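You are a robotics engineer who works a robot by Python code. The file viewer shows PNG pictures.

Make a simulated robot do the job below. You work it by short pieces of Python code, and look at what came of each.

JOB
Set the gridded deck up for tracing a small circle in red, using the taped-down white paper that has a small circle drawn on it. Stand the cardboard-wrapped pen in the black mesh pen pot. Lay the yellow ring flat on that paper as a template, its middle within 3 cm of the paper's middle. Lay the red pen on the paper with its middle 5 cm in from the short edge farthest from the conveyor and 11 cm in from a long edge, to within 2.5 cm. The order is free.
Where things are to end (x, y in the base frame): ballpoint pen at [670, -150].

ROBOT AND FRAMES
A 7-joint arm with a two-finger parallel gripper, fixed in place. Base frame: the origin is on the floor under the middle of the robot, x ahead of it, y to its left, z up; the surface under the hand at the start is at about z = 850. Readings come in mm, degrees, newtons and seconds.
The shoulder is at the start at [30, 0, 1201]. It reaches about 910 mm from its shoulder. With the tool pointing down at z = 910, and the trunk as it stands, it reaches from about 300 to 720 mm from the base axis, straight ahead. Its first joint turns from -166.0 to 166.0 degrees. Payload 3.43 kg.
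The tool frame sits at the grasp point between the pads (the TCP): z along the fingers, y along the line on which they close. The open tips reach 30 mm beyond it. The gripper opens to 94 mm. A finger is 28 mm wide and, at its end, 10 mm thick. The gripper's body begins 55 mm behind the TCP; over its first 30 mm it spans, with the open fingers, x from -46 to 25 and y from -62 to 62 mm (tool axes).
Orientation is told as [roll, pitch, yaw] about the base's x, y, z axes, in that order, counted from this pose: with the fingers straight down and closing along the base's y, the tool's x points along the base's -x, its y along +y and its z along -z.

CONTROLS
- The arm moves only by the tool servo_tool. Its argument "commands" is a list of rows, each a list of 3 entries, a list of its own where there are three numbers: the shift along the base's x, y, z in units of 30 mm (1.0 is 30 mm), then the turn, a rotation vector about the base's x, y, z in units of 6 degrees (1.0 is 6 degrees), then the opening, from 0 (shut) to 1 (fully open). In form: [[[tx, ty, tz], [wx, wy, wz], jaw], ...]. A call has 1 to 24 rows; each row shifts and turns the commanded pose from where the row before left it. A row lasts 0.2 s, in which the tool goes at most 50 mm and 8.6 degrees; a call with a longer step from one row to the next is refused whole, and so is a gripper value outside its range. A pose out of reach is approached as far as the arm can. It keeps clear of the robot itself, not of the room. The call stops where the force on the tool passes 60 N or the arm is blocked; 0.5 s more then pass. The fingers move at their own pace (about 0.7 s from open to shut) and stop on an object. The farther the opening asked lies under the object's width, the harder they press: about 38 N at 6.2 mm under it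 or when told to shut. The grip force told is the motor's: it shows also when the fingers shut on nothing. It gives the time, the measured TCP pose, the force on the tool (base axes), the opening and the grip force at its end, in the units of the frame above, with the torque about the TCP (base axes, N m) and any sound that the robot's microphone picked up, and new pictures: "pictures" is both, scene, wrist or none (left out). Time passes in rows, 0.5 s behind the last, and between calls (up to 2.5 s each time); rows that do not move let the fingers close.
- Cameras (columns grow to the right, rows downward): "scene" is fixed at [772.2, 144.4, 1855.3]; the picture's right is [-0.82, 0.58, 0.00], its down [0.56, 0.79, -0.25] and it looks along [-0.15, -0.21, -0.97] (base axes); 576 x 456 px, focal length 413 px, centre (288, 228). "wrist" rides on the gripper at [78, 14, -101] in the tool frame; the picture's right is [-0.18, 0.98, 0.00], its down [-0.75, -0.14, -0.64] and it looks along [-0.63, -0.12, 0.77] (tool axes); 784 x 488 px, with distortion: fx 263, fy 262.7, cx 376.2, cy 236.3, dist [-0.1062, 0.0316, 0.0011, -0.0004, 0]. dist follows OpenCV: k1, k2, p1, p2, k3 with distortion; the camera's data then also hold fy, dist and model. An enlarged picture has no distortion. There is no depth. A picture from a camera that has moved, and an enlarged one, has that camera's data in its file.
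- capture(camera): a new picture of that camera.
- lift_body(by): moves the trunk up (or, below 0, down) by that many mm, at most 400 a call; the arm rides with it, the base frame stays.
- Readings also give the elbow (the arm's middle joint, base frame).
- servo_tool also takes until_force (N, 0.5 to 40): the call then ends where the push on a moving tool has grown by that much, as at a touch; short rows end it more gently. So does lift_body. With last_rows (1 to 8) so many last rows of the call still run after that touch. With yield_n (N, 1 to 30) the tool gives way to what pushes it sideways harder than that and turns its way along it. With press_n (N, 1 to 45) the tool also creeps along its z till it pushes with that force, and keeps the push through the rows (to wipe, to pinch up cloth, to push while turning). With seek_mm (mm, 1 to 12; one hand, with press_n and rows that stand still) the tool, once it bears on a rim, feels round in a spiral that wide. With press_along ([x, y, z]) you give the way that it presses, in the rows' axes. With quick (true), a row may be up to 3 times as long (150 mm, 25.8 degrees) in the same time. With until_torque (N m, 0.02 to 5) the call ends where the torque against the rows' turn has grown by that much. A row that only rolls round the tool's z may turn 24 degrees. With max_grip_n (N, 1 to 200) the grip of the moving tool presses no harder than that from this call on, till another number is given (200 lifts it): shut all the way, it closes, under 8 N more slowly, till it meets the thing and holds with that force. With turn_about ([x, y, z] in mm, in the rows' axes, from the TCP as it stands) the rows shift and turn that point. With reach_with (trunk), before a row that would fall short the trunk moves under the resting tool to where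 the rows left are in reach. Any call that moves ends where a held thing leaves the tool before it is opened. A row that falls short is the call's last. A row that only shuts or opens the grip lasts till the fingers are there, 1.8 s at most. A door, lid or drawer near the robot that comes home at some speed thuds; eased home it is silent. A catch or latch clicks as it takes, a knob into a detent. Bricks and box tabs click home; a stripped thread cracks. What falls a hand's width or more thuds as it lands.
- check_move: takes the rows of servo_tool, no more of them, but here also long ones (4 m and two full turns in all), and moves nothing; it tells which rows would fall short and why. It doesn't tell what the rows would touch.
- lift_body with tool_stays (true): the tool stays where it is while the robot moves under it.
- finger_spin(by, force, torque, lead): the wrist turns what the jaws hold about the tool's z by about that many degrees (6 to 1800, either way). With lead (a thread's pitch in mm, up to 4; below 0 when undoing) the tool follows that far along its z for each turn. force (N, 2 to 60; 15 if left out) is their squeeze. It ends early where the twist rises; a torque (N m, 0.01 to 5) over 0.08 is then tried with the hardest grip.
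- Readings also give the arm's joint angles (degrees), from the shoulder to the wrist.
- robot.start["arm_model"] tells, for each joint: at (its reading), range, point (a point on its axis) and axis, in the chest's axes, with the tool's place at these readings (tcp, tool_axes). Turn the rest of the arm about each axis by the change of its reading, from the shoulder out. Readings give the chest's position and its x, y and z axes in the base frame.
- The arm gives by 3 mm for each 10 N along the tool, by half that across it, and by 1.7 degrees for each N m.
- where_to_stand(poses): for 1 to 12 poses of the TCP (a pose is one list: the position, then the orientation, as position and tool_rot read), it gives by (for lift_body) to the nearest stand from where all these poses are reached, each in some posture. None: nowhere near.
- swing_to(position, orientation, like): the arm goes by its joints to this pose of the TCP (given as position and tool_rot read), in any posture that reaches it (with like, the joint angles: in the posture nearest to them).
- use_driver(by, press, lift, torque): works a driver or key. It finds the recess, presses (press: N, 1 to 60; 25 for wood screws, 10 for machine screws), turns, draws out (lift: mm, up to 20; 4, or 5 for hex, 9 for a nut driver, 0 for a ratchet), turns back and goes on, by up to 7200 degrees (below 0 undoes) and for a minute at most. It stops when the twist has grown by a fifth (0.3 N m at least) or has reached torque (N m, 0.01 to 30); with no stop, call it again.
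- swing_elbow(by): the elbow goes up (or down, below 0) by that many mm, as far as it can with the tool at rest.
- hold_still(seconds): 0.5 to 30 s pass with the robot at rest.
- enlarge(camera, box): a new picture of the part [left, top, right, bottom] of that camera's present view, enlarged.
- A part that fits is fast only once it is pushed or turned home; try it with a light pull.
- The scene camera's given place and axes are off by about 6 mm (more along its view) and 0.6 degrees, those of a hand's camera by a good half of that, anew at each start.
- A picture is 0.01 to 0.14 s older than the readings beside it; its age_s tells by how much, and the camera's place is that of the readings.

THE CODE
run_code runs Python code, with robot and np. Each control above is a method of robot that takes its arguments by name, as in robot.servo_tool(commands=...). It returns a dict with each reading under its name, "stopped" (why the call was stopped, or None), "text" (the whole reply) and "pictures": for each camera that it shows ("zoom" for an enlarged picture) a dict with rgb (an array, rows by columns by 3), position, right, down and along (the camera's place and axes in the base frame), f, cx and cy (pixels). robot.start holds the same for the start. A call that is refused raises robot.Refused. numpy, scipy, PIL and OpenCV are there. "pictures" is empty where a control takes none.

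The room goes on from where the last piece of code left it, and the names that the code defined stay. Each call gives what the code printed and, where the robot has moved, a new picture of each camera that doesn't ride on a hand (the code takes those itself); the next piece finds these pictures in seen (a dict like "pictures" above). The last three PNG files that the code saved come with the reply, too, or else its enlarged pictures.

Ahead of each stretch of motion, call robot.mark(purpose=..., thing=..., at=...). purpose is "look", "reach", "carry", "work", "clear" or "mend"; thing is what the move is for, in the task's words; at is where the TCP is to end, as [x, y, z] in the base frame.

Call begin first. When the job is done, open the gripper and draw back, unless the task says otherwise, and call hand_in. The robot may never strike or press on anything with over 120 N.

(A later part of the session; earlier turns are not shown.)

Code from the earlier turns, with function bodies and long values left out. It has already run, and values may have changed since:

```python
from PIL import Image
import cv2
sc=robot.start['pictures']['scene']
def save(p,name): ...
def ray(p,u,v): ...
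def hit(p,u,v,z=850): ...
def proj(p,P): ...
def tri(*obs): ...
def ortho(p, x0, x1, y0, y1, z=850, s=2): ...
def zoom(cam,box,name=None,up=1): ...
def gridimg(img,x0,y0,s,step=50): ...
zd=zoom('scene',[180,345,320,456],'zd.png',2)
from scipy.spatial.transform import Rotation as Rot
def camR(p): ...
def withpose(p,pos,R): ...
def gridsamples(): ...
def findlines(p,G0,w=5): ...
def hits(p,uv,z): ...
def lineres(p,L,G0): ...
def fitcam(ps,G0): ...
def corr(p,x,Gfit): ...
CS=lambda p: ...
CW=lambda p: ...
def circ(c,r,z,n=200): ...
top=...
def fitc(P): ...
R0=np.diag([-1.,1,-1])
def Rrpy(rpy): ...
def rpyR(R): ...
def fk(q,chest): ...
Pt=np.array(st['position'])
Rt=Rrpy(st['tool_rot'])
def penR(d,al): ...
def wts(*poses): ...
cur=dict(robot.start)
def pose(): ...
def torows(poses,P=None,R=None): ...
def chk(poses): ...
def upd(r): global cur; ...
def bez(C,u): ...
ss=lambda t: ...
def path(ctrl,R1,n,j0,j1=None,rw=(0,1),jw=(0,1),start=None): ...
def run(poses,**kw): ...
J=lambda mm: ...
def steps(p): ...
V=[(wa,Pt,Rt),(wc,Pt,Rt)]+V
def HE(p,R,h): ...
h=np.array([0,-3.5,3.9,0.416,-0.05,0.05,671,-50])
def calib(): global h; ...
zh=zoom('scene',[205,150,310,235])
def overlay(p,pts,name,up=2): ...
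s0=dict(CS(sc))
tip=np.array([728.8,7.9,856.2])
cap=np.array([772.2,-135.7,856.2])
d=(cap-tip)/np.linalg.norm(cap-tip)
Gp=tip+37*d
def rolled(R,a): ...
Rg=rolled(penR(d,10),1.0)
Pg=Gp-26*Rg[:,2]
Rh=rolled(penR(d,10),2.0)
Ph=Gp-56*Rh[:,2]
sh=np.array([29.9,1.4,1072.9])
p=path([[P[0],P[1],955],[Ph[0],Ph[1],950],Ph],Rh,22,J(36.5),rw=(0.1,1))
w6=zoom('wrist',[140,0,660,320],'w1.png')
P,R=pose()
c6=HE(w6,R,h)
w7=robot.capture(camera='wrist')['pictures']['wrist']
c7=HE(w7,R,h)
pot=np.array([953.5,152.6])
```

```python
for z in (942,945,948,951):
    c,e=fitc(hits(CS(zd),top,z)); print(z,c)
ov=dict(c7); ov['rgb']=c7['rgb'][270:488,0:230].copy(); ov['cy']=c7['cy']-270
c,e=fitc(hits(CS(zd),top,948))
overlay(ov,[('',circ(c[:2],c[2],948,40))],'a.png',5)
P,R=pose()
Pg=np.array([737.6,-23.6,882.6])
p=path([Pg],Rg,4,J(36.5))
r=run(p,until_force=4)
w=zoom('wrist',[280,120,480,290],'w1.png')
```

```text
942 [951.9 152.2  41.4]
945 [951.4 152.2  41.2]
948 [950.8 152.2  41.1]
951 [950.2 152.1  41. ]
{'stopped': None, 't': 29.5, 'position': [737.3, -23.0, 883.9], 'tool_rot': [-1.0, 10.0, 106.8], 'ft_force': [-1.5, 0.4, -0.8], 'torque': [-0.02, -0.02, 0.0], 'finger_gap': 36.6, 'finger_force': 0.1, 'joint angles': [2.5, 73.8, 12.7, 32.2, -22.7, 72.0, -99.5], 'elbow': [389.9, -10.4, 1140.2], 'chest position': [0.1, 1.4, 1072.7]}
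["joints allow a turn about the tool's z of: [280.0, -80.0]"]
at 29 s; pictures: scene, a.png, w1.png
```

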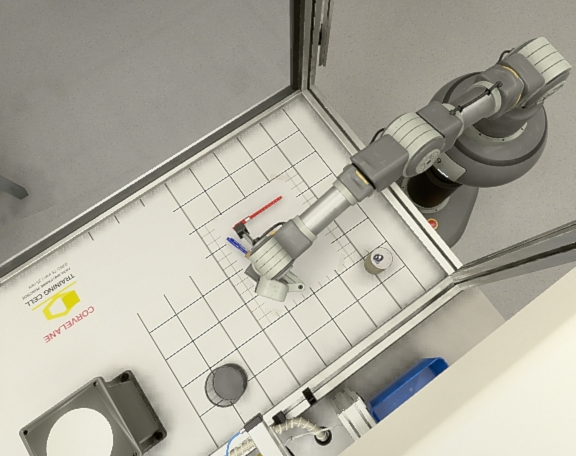

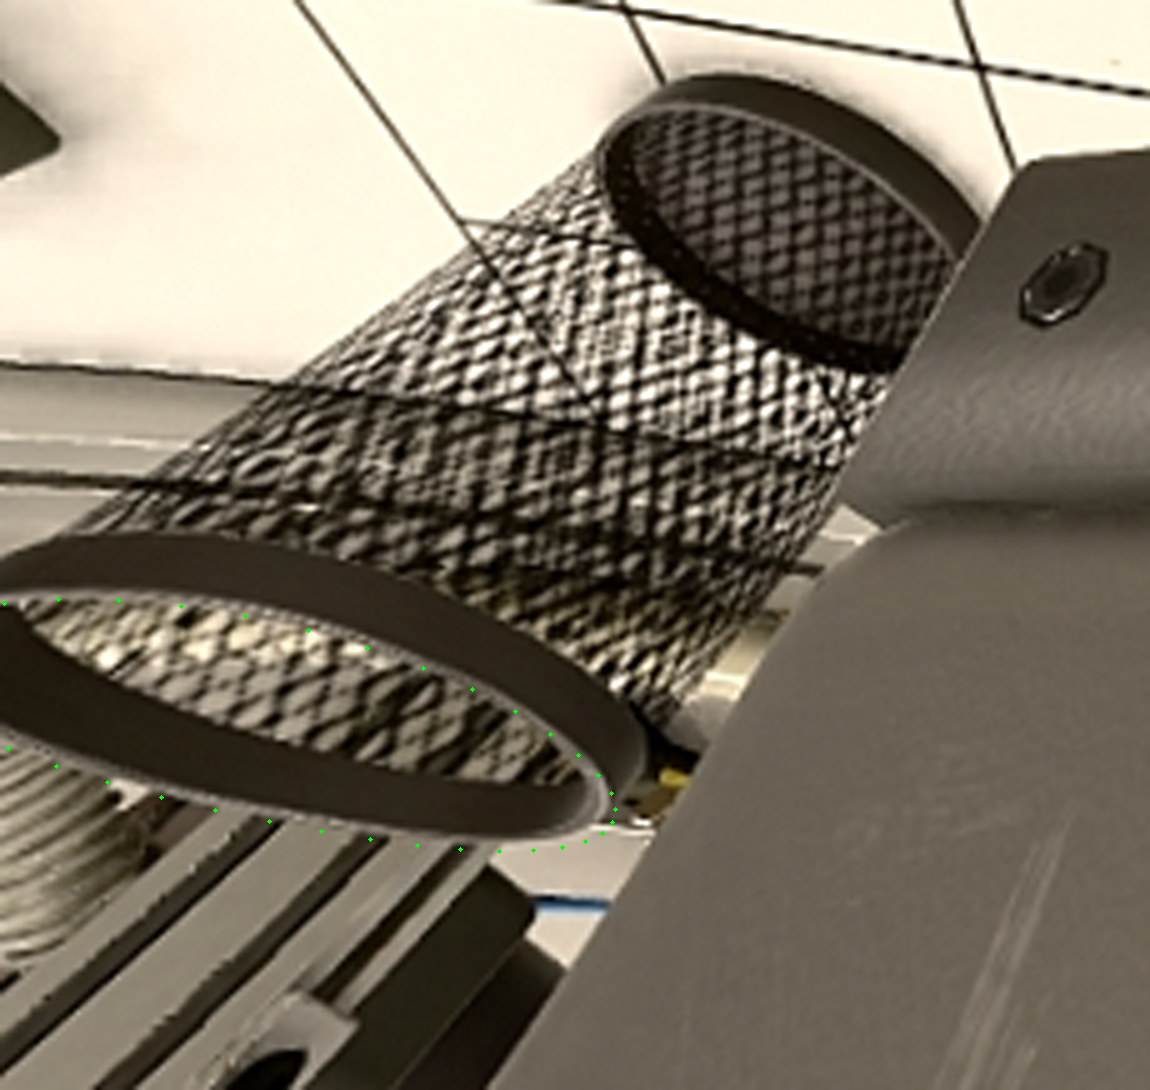

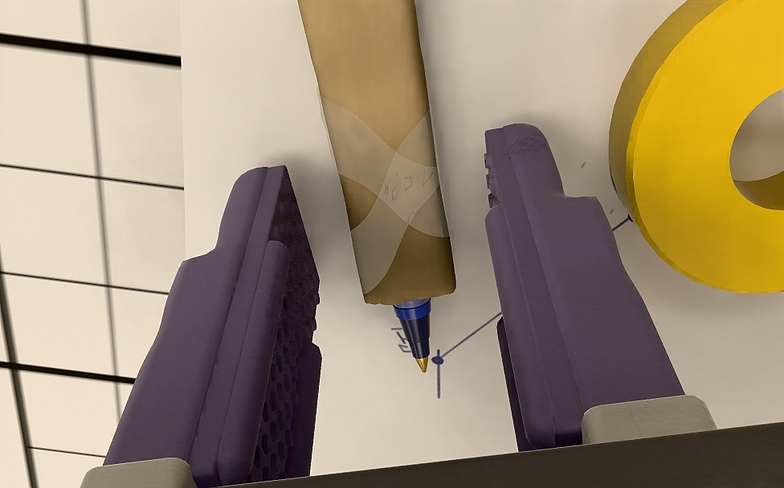

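```python
P,R=pose()
Q=P-2.0*d+[0,0,-1.7]
r=run([(Q,R,J(36.5)),(Q,R,0.0)],max_grip_n=18)
w=zoom('wrist',[280,120,480,290],'w1.png')
w8=robot.capture(camera='wrist')['pictures']['wrist']; save(w8,'w2.png')
Pgr,Rgr=pose()
capT=Rgr.T@(cap-Pgr); tipT=Rgr.T@(tip-Pgr); print(capT,tipT)
```

```text
{'stopped': None, 't': 31.6, 'position': [737.1, -22.3, 884.6], 'tool_rot': [-0.7, 10.1, 106.7], 'ft_force': [-0.4, 0.0, 0.7], 'torque': [0.04, 0.05, 0.03], 'finger_gap': 18.0, 'finger_force': 18.3, 'joint angles': [2.2, 74.3, 12.6, 31.1, -22.7, 72.7, -99.6], 'elbow': [389.3, -6.9, 1134.0], 'chest position': [0.1, 1.4, 1072.7]}
["joints allow a turn about the tool's z of: [280.0, -80.0]"]
[111.9  -0.4  48.8] [-35.8  -0.5  22.5]
at 32 s; pictures: scene, w1.png, w2.png
```

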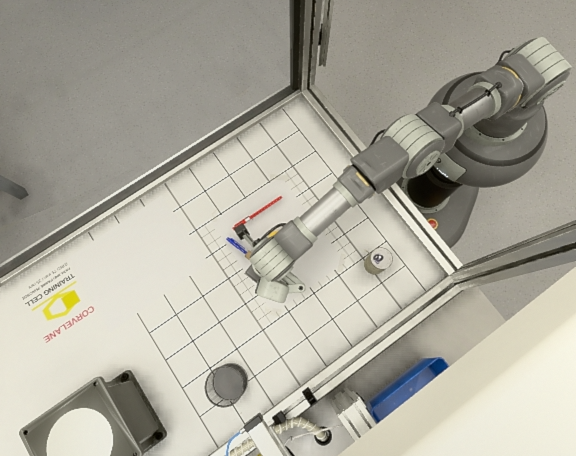

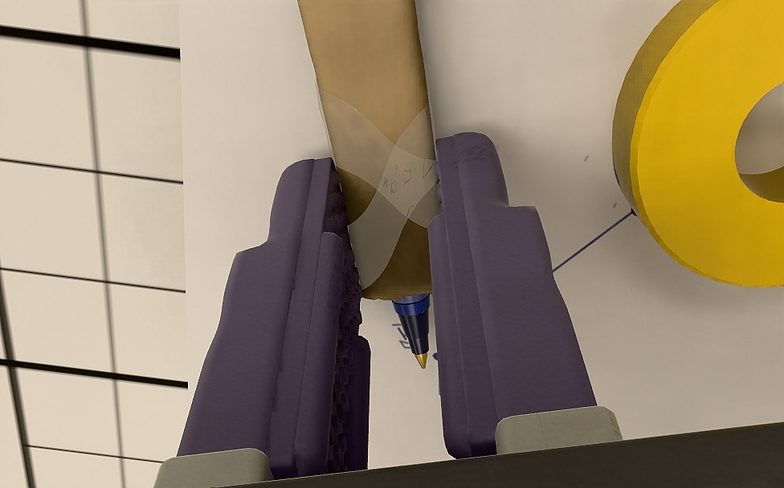

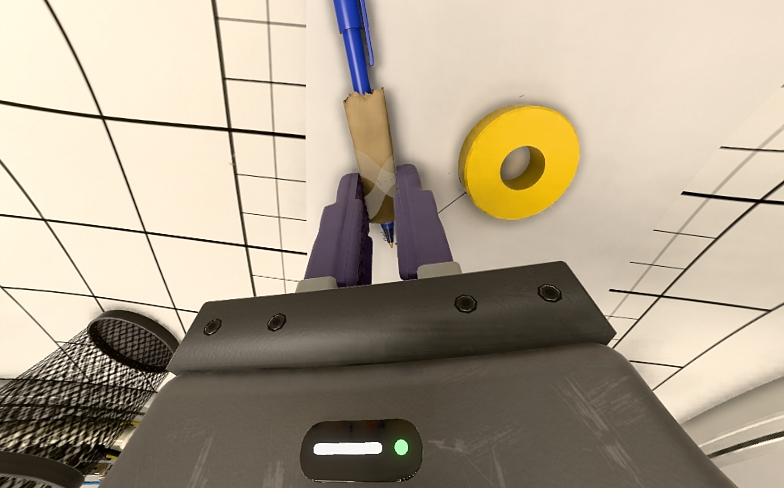

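```python
r=upd(robot.hold_still(seconds=1.0))
w=zoom('wrist',[330,150,430,255],'w1.png',2)
pot=np.array([951.2,152.2]); v=pot-sh[:2]; RP=np.linalg.norm(v); er=np.r_[v/RP,0]; az=np.degrees(np.arctan2(v[1],v[0])); print(RP,az)
Rp=Rrpy([0,-86,az])
def potP(rr,z): return np.r_[sh[:2],z]+rr*er
P1=potP(886,1085)
print('cap',P1+Rp@capT,'tip',P1+Rp@tipT)
# joint-space reference path
from scipy.optimize import least_squares
ch=np.array(cur['chest position'])
def ik(P,R,q0,w=0.02):
    def f(q):
        p,r,_=fk(q,ch); return np.r_[p-P,np.degrees(Rot.from_matrix(r@R.T).as_rotvec())*5,w*(q-q0)]
    return least_squares(f,q0).x
P,R=pose(); q=np.array(cur['joint angles'])
W0=P-205*R[:,2]; W1=P1-205*Rp[:,2]
print(W0,W1,np.linalg.norm(W1-sh))
# split the orientation in pitch about the arm's lateral axis and spin about the tool
Ra=Rot.from_euler('z',az,degrees=True).as_matrix()
e0=Rot.from_matrix(Ra.T@R@R0.T).as_euler('YXZ',degrees=True); e1=np.array([-86,0,0.]); print(e0)
def trap(t,a=0.2):
    t=np.clip(t,0,1); v=1/(1-a)
    return v*t*t/(2*a) if t<a else (1-v*(1-t)**2/(2*a) if t>1-a else v*(t-a/2))
N=24; pc=[]
for k in range(1,N+1):
    t=k/N
    e=e0+(e1-e0)*np.array([trap((t-0.05)/0.95,0.3),trap((t-0.12)/0.6),trap((t-0.12)/0.78)])
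    Rk=Ra@Rot.from_euler('YXZ',e,degrees=True).as_matrix()@R0
    Wk=bez([W0,W0+[-8,0,75],W1+[-25,0,75],W1+[-15,-2,30],W1],t)[0]
    Pk=Wk+205*Rk[:,2]; pc.append((Pk,Rk,0.0)); q=ik(Pk,Rk,q)
    c=Pk+Rk@capT
    print(k,Pk,'cap',c,round(np.linalg.norm(c[:2]-pot)),'W',round(np.linalg.norm(Wk-sh)),q)
print(steps(pc),chk(pc))
```

```text
{'stopped': None, 't': 32.6, 'position': [737.0, -22.3, 884.6], 'tool_rot': [-0.6, 10.1, 106.7], 'ft_force': [0.1, 0.0, 0.7], 'torque': [-0.01, 0.02, 0.0], 'finger_gap': 18.0, 'finger_force': 18.3, 'joint angles': [2.2, 74.4, 12.6, 31.0, -22.7, 72.8, -99.6], 'elbow': [389.3, -6.9, 1134.0], 'chest position': [0.1, 1.4, 1072.7]}
['mean force: [-0.12, 0.1, 1.12]']
933.5600302069494 9.295841437865002
cap [944.7 150.7 970. ] tip [ 928.9  148.1 1119.2]
[ 724.6   11.5 1086.4] [ 702.4  111.5 1099.3] 682.0105240895193
[-1.9 -9.9 97.6]
1 [735.4 -21.3 896.5] cap [ 770.4 -134.7  868.1] 339 W 694 [  2.4  72.9  12.6  32.  -22.6  73.3 -99.6]
2 [734.1 -18.4 907.1] cap [ 769.2 -131.9  878.7] 337 W 692 [  2.4  71.3  12.7  33.5 -22.6  73.3 -99.2]
3 [735.  -13.7 916.5] cap [ 770.6 -127.   888.5] 333 W 690 [  2.2  69.8  12.8  35.1 -22.5  72.3 -98.5]
4 [738.2  -6.8 924.9] cap [ 772.7 -120.5  896.9] 326 W 688 [  1.9  68.4  12.8  36.7 -22.3  70.5 -96.5]
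5 [743.8   2.5 932.4] cap [ 774.3 -112.1  903.5] 318 W 686 [  1.5  67.   12.7  38.3 -21.7  67.9 -92.8]
6 [751.8  13.9 939.5] cap [ 775.5 -101.7  908.1] 309 W 684 [  1.   65.8  12.5  39.9 -20.7  64.4 -87.3]
7 [762.3  26.3 946.7] cap [777.  -89.4 910.9] 298 W 682 [  0.4  64.7  12.   41.3 -19.5  60.  -80.3]
8 [775.2  39.3 954.8] cap [781.5 -75.  912.6] 284 W 680 [ -0.4  63.7  11.2  42.6 -18.3  54.8 -72.9]
9 [789.2  52.5 963.9] cap [788.7 -58.8 913.7] 266 W 678 [ -1.2  62.9  10.4  43.7 -17.   49.2 -65.6]
10 [802.8  65.4 973.6] cap [797.  -41.1 914.2] 247 W 676 [ -2.1  62.3   9.3  44.7 -15.7  43.4 -58.5]
11 [815.8  77.8 983.9] cap [806.7 -22.2 914.6] 227 W 675 [ -3.1  61.8   8.2  45.6 -14.2  37.7 -51.7]
12 [828.1  89.7 994.7] cap [817.7  -2.4 915.2] 204 W 673 [ -4.1  61.4   6.9  46.2 -12.6  32.  -45. ]
13 [ 839.7  100.8 1006.1] cap [829.9  18.3 916.7] 181 W 672 [ -5.1  61.2   5.5  46.8 -10.7  26.2 -38.8]
14 [ 850.5  111.2 1017.9] cap [843.2  39.5 919.3] 156 W 672 [ -6.1  61.2   4.2  47.1  -8.4  20.5 -33. ]
15 [ 860.4  120.5 1030.1] cap [857.3  60.9 923.7] 131 W 671 [ -6.9  61.4   3.1  47.3  -5.8  14.8 -27.9]
16 [ 869.3  127.9 1042.7] cap [871.8  81.1 930. ] 107 W 671 [ -7.7  61.7   2.   47.3  -2.9   9.2 -23.3]
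17 [ 877.4  133.4 1055.6] cap [886.6  99.8 938.6] 83 W 672 [ -8.3  62.1   1.2  47.2   0.4   3.6 -19.4]
18 [ 884.2  137.1 1067.8] cap [900.4 117.1 948.4] 62 W 672 [ -8.4  62.6   1.3  46.8   3.8  -1.6 -16.2]
19 [ 889.2  139.8 1077.4] cap [912.1 131.5 957.8] 44 W 673 [ -8.   63.3   2.9  46.3   5.8  -6.  -14.1]
20 [ 893.1  141.7 1084.3] cap [921.8 141.5 965.7] 31 W 674 [ -7.3  64.1   5.1  45.6   6.1  -9.6 -12.7]
21 [ 896.3  142.9 1088.5] cap [929.9 147.4 971.2] 22 W 676 [ -6.7  65.1   6.9  44.8   5.4 -12.4 -11.8]
22 [ 899.1  143.7 1090. ] cap [936.4 149.4 973.9] 15 W 678 [ -6.5  66.1   7.9  43.7   4.4 -14.2 -11.4]
23 [ 901.7  144.2 1088.8] cap [941.4 150.2 973.5] 10 W 680 [ -6.4  67.2   8.4  42.5   3.6 -15.2 -11.1]
24 [ 904.3  144.5 1085. ] cap [944.7 150.7 970. ] 7 W 682 [ -6.4  68.3   8.6  41.1   3.2 -15.2 -11. ]
(np.float64(21.24408054706716), np.float64(8.861543833336786)) every row is in reach
at 33 s; pictures: scene, w1.png
```

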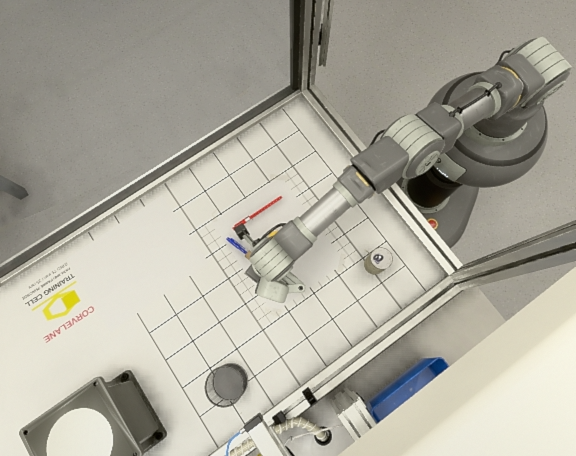

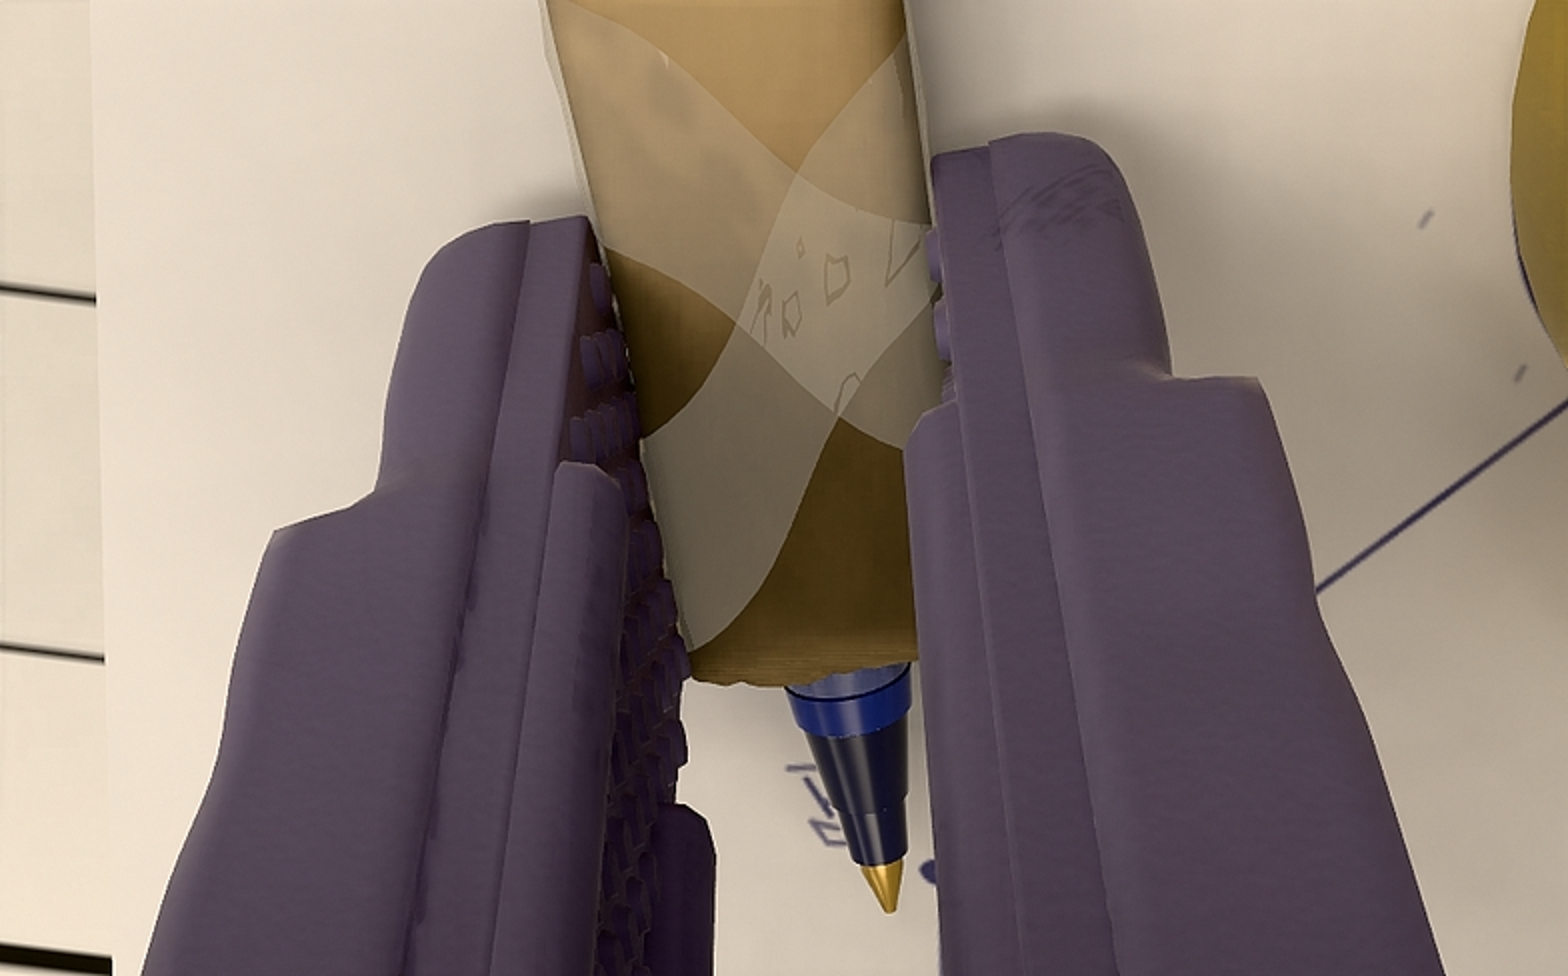

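```python
ref=zoom('wrist',[270,10,490,260])
robot.mark(purpose='carry',thing='cardboard-wrapped pen',at=potP(886,969).tolist())
P,R=pose()
r=run(path([P+[-1,0,15],P+[-5,2,30]],R,4,0.0))
a1=zoom('wrist',[270,10,490,260])
Image.fromarray(np.hstack([ref['rgb'][:,250:550],a1['rgb'][:,250:550]])).resize((1200,976)).save('a.png')
def bluec(p):
    im=p['rgb'].astype(int); m=(im[...,2]-im[...,0]>60); m[150:]=False; ys,xs_=np.nonzero(m); return xs_.mean().round(2),ys.mean().round(2),m.sum()
print(bluec(ref),bluec(a1))
```

```text
{'stopped': None, 't': 33.8, 'position': [732.8, -19.6, 912.4], 'tool_rot': [-0.7, 10.1, 106.7], 'ft_force': [0.1, -0.4, -0.1], 'torque': [-0.03, 0.02, -0.01], 'finger_gap': 18.0, 'finger_force': 17.5, 'joint angles': [2.5, 70.2, 12.7, 34.5, -22.5, 73.5, -99.2], 'elbow': [386.5, -6.1, 1162.0], 'chest position': [0.1, 1.4, 1072.7]}
["joints allow a turn about the tool's z of: [280.0, -80.0]"]
(np.float64(342.97), np.float64(66.12), np.int64(5952)) (np.float64(342.8), np.float64(66.4), np.int64(5981))
at 34 s; pictures: scene, a.png
```

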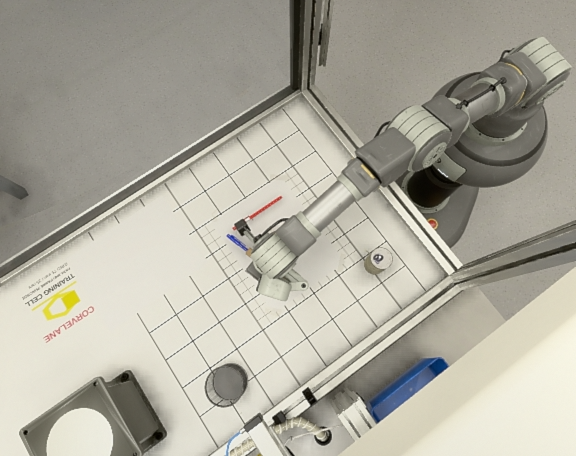

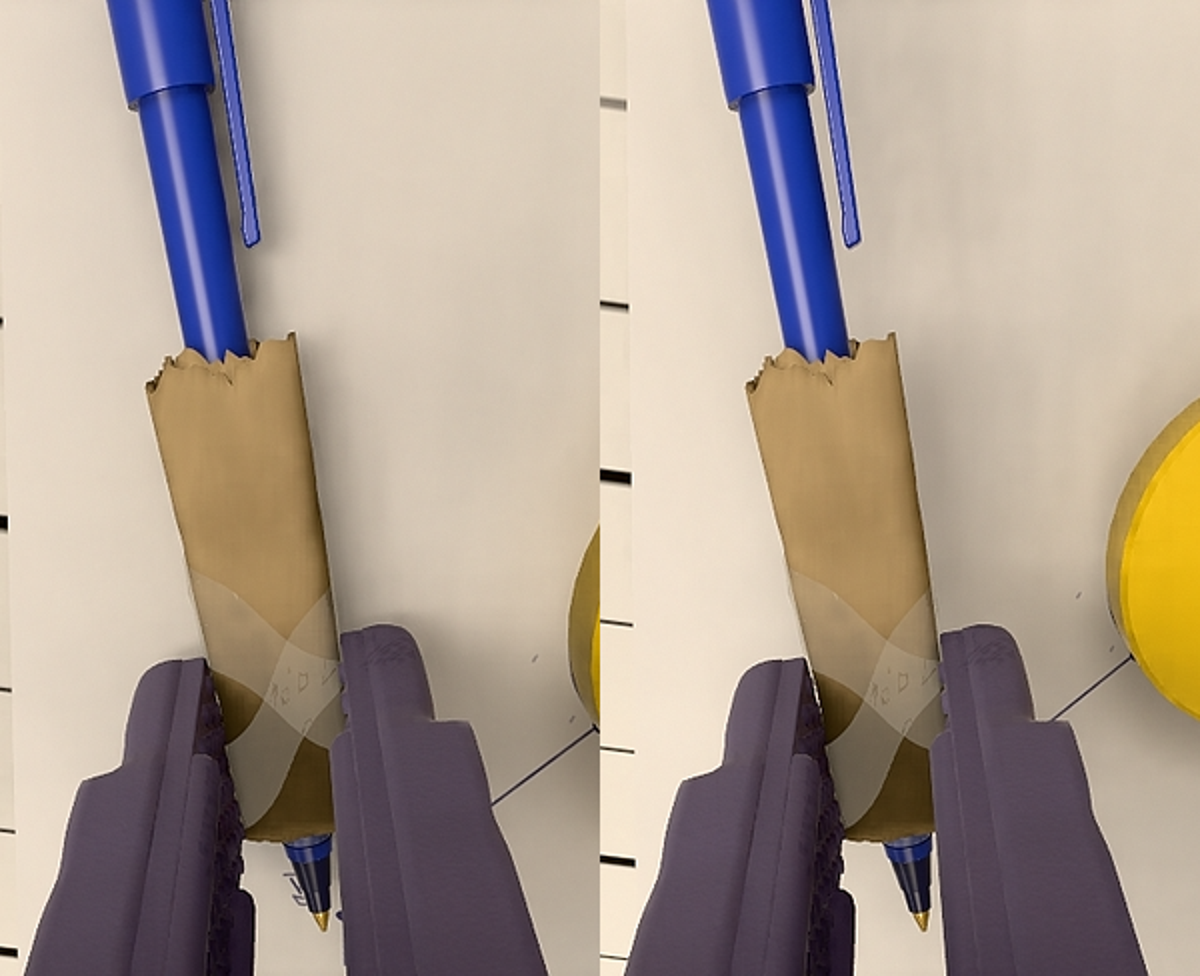

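```python
P,R=pose(); q=np.array(cur['joint angles'])
P1=potP(886,1083); W0=P-205*R[:,2]; W1=P1-205*Rp[:,2]
e0=Rot.from_matrix(Ra.T@R@R0.T).as_euler('YXZ',degrees=True)
pc=[];ok=True
for k in range(1,N+1):
    t=k/N
    e=e0+(e1-e0)*np.array([trap(t,0.25),trap(t/0.7),trap(t/0.88)])
    Rk=Ra@Rot.from_euler('YXZ',e,degrees=True).as_matrix()@R0
    Wk=bez([W0,W0+[-10,5,50],W1+[-30,-5,85],W1+[-20,-3,55],W1],t)[0]
    Pk=Wk+205*Rk[:,2]; pc.append((Pk,Rk,0.0))
    c=Pk+Rk@capT; dist=np.linalg.norm(c[:2]-pot)
    if dist<75 and c[2]<962: ok=False
    if k%2==0: print(k,Pk,'cap',c,round(dist),'W',round(np.linalg.norm(Wk-sh)))
s=steps(pc); t_=chk(pc); print(s,t_,ok)
if ok and s[1]<8.55 and t_.startswith('every'):
    r=run(pc)
    a2=zoom('wrist',[270,10,490,260]); print(bluec(a2))
    w9=robot.capture(camera='wrist')['pictures']['wrist']; save(w9,'w2.png')
    zp=zoom('scene',[170,330,310,440]); P,R=pose()
    overlay(CS(zp),[('cap',P+R@capT),('tip',P+R@tipT),('',circ(pot,41.2,946,30))],'a.png')
    print(P+R@capT,P+R@tipT)
```

```text
2 [733.7 -12.5 927.7] cap [ 764.4 -127.   898.6] 336 W 688
4 [743.5   4.1 941.1] cap [ 761.2 -112.1  908.3] 326 W 684
6 [763.3  25.9 955.7] cap [764.6 -88.7 913.6] 305 W 680
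8 [787.4  49.6 973.2] cap [776.9 -58.  916.5] 273 W 676
10 [810.   72.8 992.6] cap [793.3 -22.6 918.4] 236 W 672
12 [ 831.    94.5 1013.4] cap [814.3  15.9 921.5] 193 W 670
14 [ 849.8  113.7 1035. ] cap [839.1  56.  928. ] 148 W 668
16 [ 866.4  127.7 1056.9] cap [866.3  93.3 939.8] 103 W 668
18 [ 880.5  135.9 1078.3] cap [894.6 124.7 957.6] 63 W 670
20 [ 890.5  140.8 1093. ] cap [918.6 143.3 974.3] 34 W 672
22 [ 897.6  143.3 1094.7] cap [934.9 149.  978.6] 17 W 677
24 [ 904.3  144.5 1083. ] cap [944.7 150.7 968. ] 7 W 682
(np.float64(19.065131062802884), np.float64(7.852861786656083)) every row is in reach False
at 34 s; pictures: scene
```

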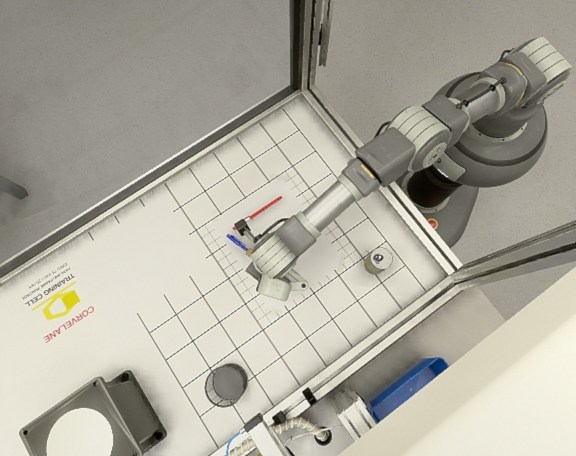

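```python
pc=[];ok=True
for k in range(1,N+1):
    t=k/N
    e=e0+(e1-e0)*np.array([trap(t,0.25),trap(t/0.7),trap(t/0.88)])
    Rk=Ra@Rot.from_euler('YXZ',e,degrees=True).as_matrix()@R0
    Wk=bez([W0,W0+[-10,5,55],W1+[-30,-5,110],W1+[-20,-3,70],W1],t)[0]
    Pk=Wk+205*Rk[:,2]; pc.append((Pk,Rk,0.0))
    c=Pk+Rk@capT; dist=np.linalg.norm(c[:2]-pot)
    if dist<75 and c[2]<962: ok=False
s=steps(pc); t_=chk(pc); print(s,t_,ok)
if ok and s[1]<8.55 and t_.startswith('every'):
    r=run(pc)
    a2=zoom('wrist',[270,10,490,260]); print(bluec(a2))
    w9=robot.capture(camera='wrist')['pictures']['wrist']; save(w9,'w2.png')
    zp=zoom('scene',[170,330,310,440]); P,R=pose()
    overlay(CS(zp),[('cap',P+R@capT),('tip',P+R@tipT),('',circ(pot,41.2,946,30))],'a.png')
    print(P+R@capT,P+R@tipT)
```

```text
(np.float64(19.730846509260036), np.float64(7.852861786656083)) every row is in reach True
{'stopped': None, 't': 39.0, 'position': [904.7, 144.2, 1082.8], 'tool_rot': [-2.6, -86.1, 11.7], 'ft_force': [-0.2, -0.5, 0.1], 'torque': [0.01, 0.03, 0.01], 'finger_gap': 18.0, 'finger_force': 18.6, 'joint angles': [-8.1, 67.8, 3.9, 42.0, 2.7, -15.9, -6.3], 'elbow': [379.2, 48.7, 1177.8], 'chest position': [0.2, 1.4, 1072.7]}
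["joints allow a turn about the tool's z of: [320.0, -320.0]"]
(np.float64(369.48), np.float64(73.02), np.int64(6640))
[945.4 149.9 967.9] [ 929.3  147.8 1117. ]
at 39 s; pictures: scene, w2.png, a.png
```

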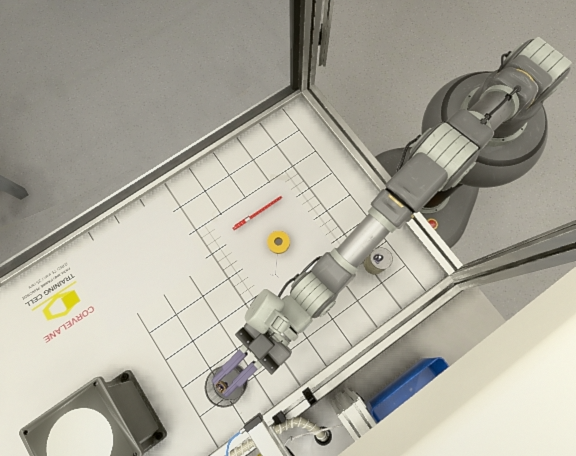

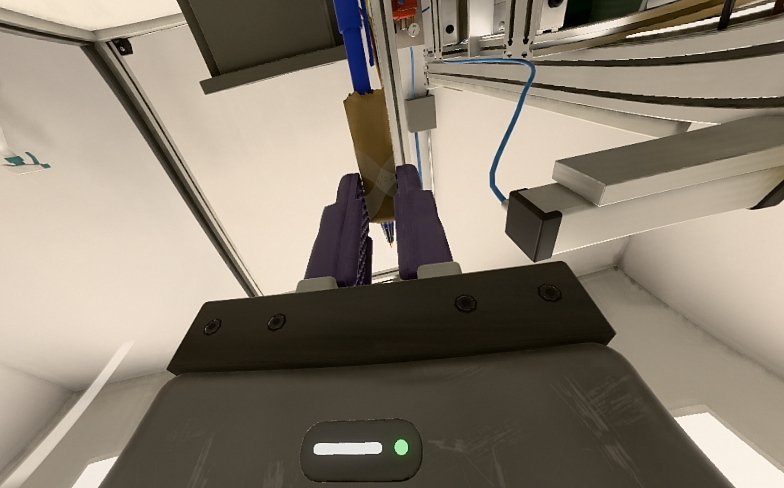

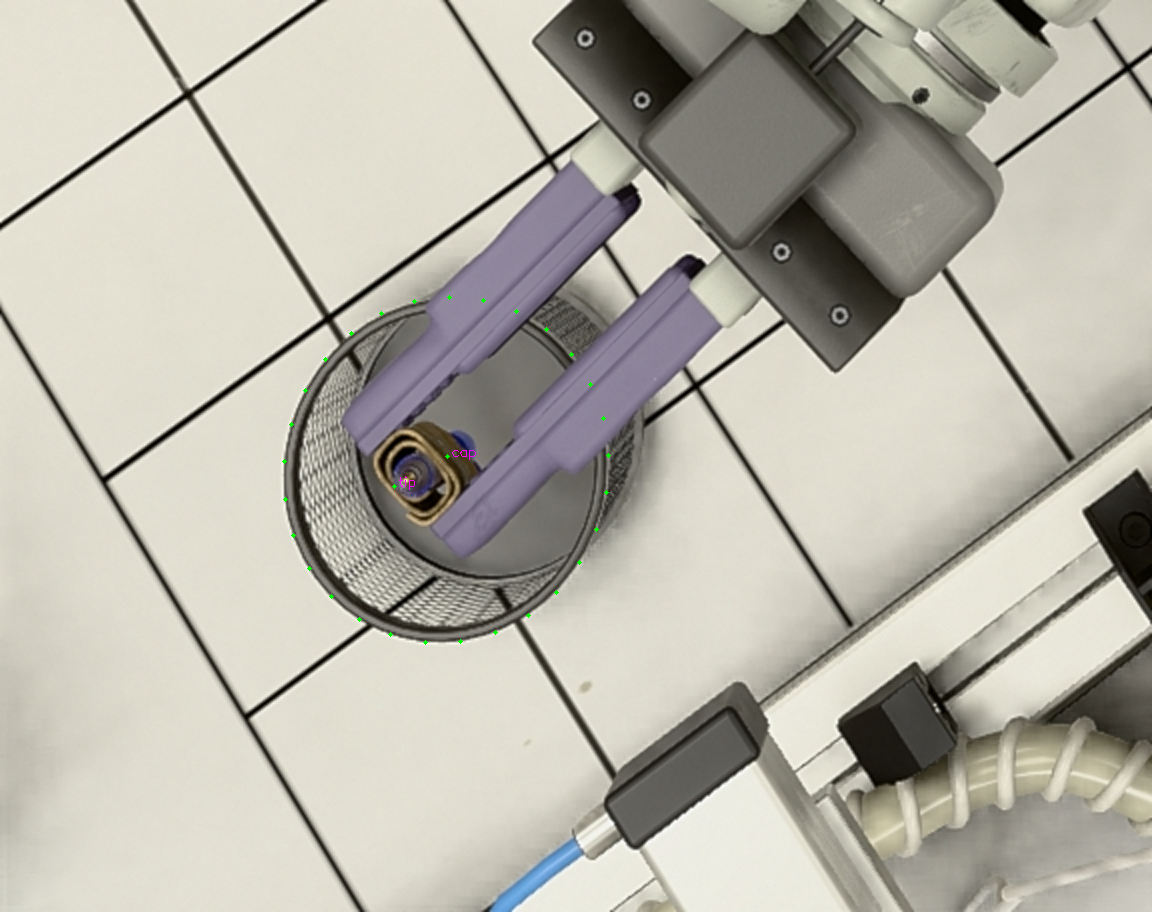

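```python
p=path([potP(888,982)],Rp,8,0.0); print(chk(p))
r=run(p)
if not r['stopped'] and np.linalg.norm(r['ft_force'])<4:
    P,R=pose()
    r=run(path([[P[0],P[1],967]],R,4,0.0),until_force=2.5)
P,R=pose(); print('cap',P+R@capT)
w9=robot.capture(camera='wrist')['pictures']['wrist']; save(w9,'w2.png')
zp=zoom('scene',[170,330,310,440],'a.png',2)
```

```text
every row is in reach
{'stopped': None, 't': 41.1, 'position': [904.4, 145.5, 981.0], 'tool_rot': [-2.5, -86.1, 11.5], 'ft_force': [-0.3, 1.3, -0.8], 'torque': [0.01, -0.02, 0.04], 'finger_gap': 18.0, 'finger_force': 18.1, 'joint angles': [-8.1, 77.9, 4.6, 38.5, 0.6, -22.6, -5.3], 'elbow': [390.4, 53.7, 1111.2], 'chest position': [0.3, 1.5, 1072.7]}
["joints allow a turn about the tool's z of: [320.0, -320.0]"]
{'stopped': None, 't': 42.2, 'position': [905.0, 144.7, 969.9], 'tool_rot': [-2.6, -86.2, 11.8], 'ft_force': [0.6, 0.7, 3.2], 'torque': [-0.01, -0.05, 0.01], 'finger_gap': 18.0, 'finger_force': 18.5, 'joint angles': [-8.1, 80.0, 4.7, 36.3, 0.3, -22.5, -5.1], 'elbow': [390.0, 53.2, 1097.8], 'chest position': [-0.1, 1.4, 1072.7]}
["joints allow a turn about the tool's z of: [310.0, -320.0]"]
cap [945.9 150.5 855. ]
at 42 s; pictures: scene, w2.png, a.png
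```

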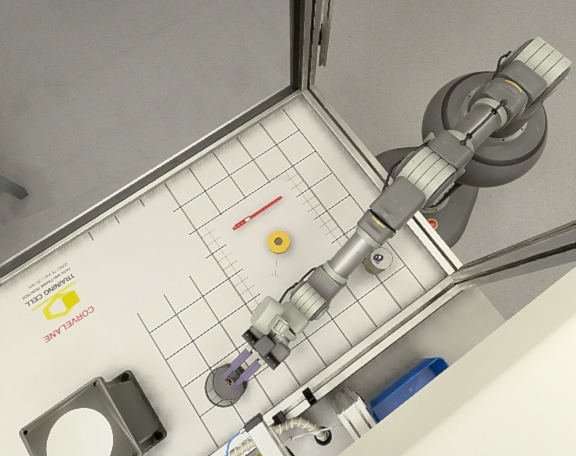

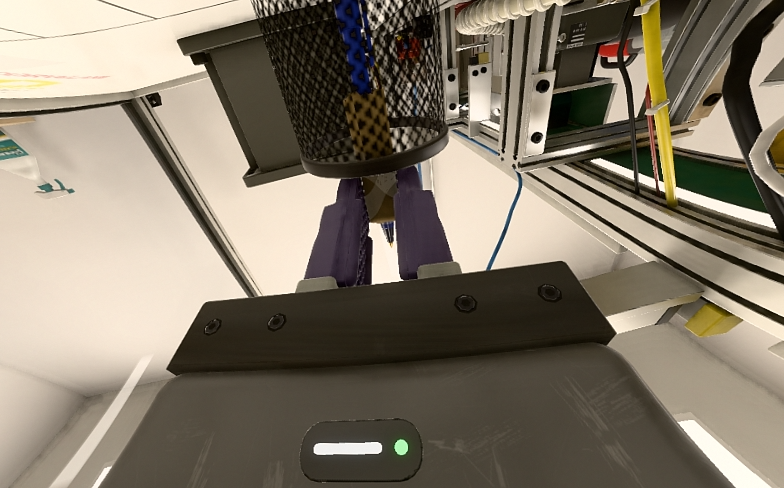

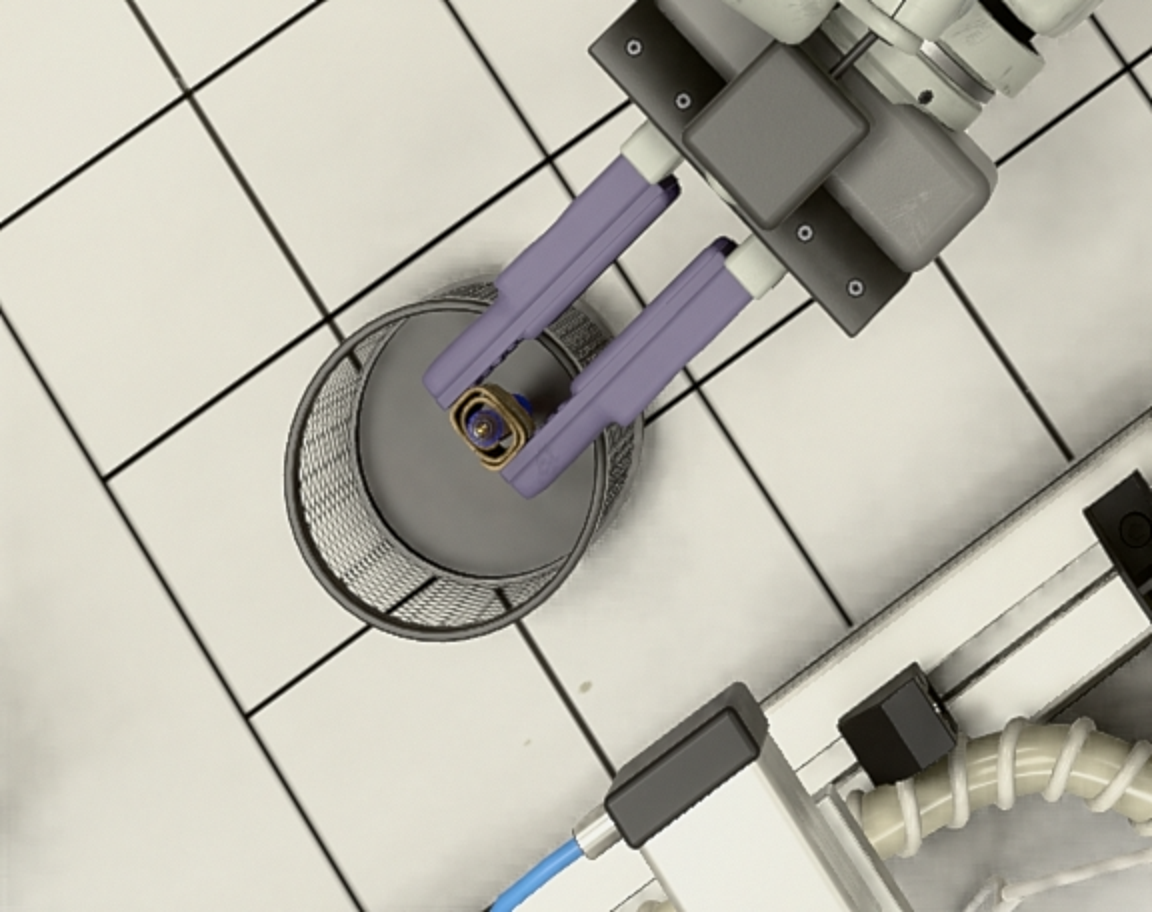

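```python
P,R=pose(); Pe=potP(780,1070)
robot.mark(purpose='clear',thing='cardboard-wrapped pen',at=Pe.tolist())
p=[(P,R,J(60))]+path([potP(850,1000),Pe],R,8,J(60),1.0,jw=(0.5,1))
print(chk(p))
r=run(p)
zp=zoom('scene',[180,345,280,425],'a.png',2)
w9=zoom('wrist',[230,0,530,190],'w2.png')
zf=zoom('scene',[195,160,375,330])
Image.fromarray(gridimg(ortho(CS(zf),480,850,-300,180,850,2),480,-300,2)).save('o1.png')
```

```text
every row is in reach
{'stopped': None, 't': 45.0, 'position': [799.1, 128.8, 1068.4], 'tool_rot': [1.9, -85.9, 7.1], 'ft_force': [-0.1, 0.2, 0.2], 'torque': [0.0, 0.01, 0.01], 'finger_gap': 93.9, 'finger_force': 0.1, 'joint angles': [-7.5, 49.4, 3.4, 82.7, 1.2, -38.1, -3.3], 'elbow': [329.7, 41.7, 1279.1], 'chest position': [1.1, -0.2, 1070.9]}
["joints allow a turn about the tool's z of: [310.0, -310.0]"]
at 45 s; pictures: scene, a.png, w2.png, o1.png
```

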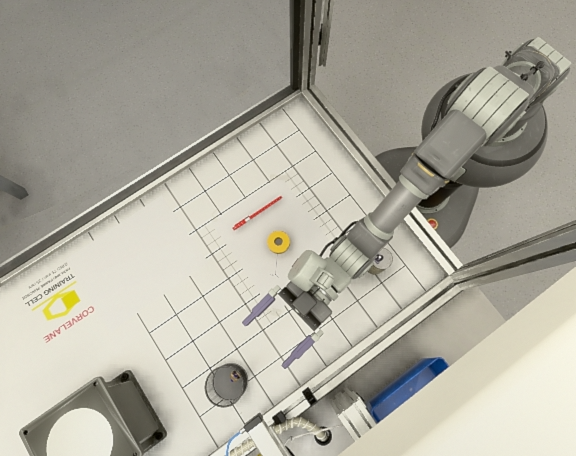

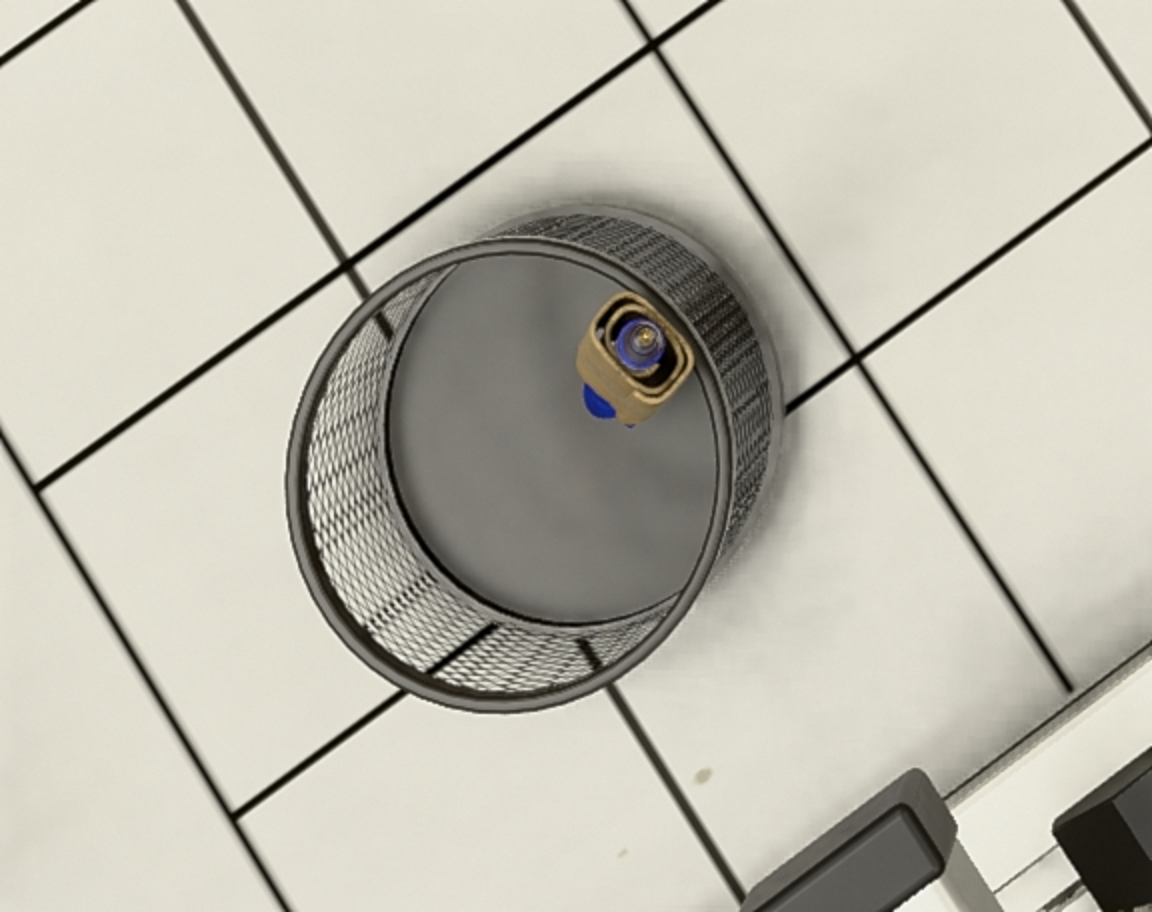

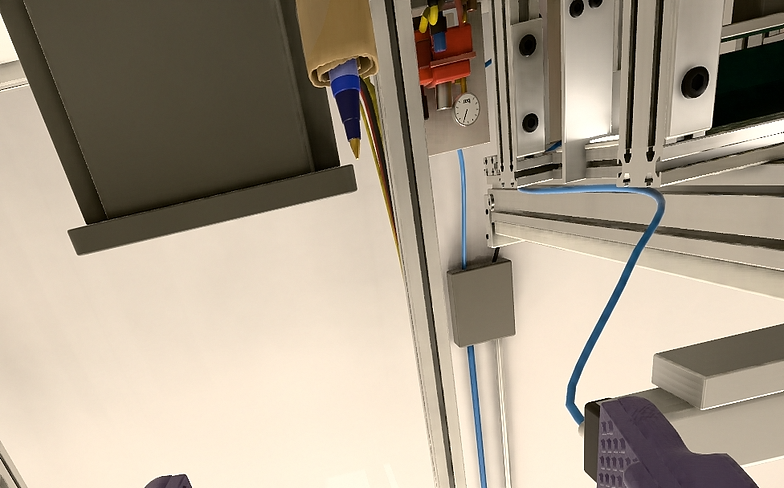

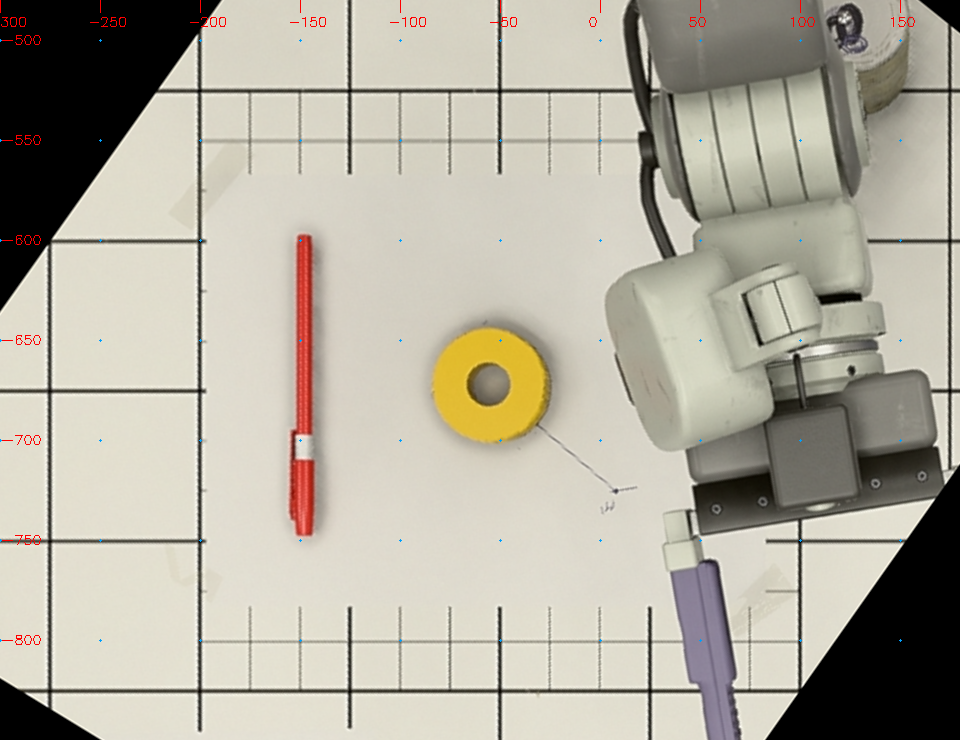

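Request:
hand_in()

```text
Handed in.
```

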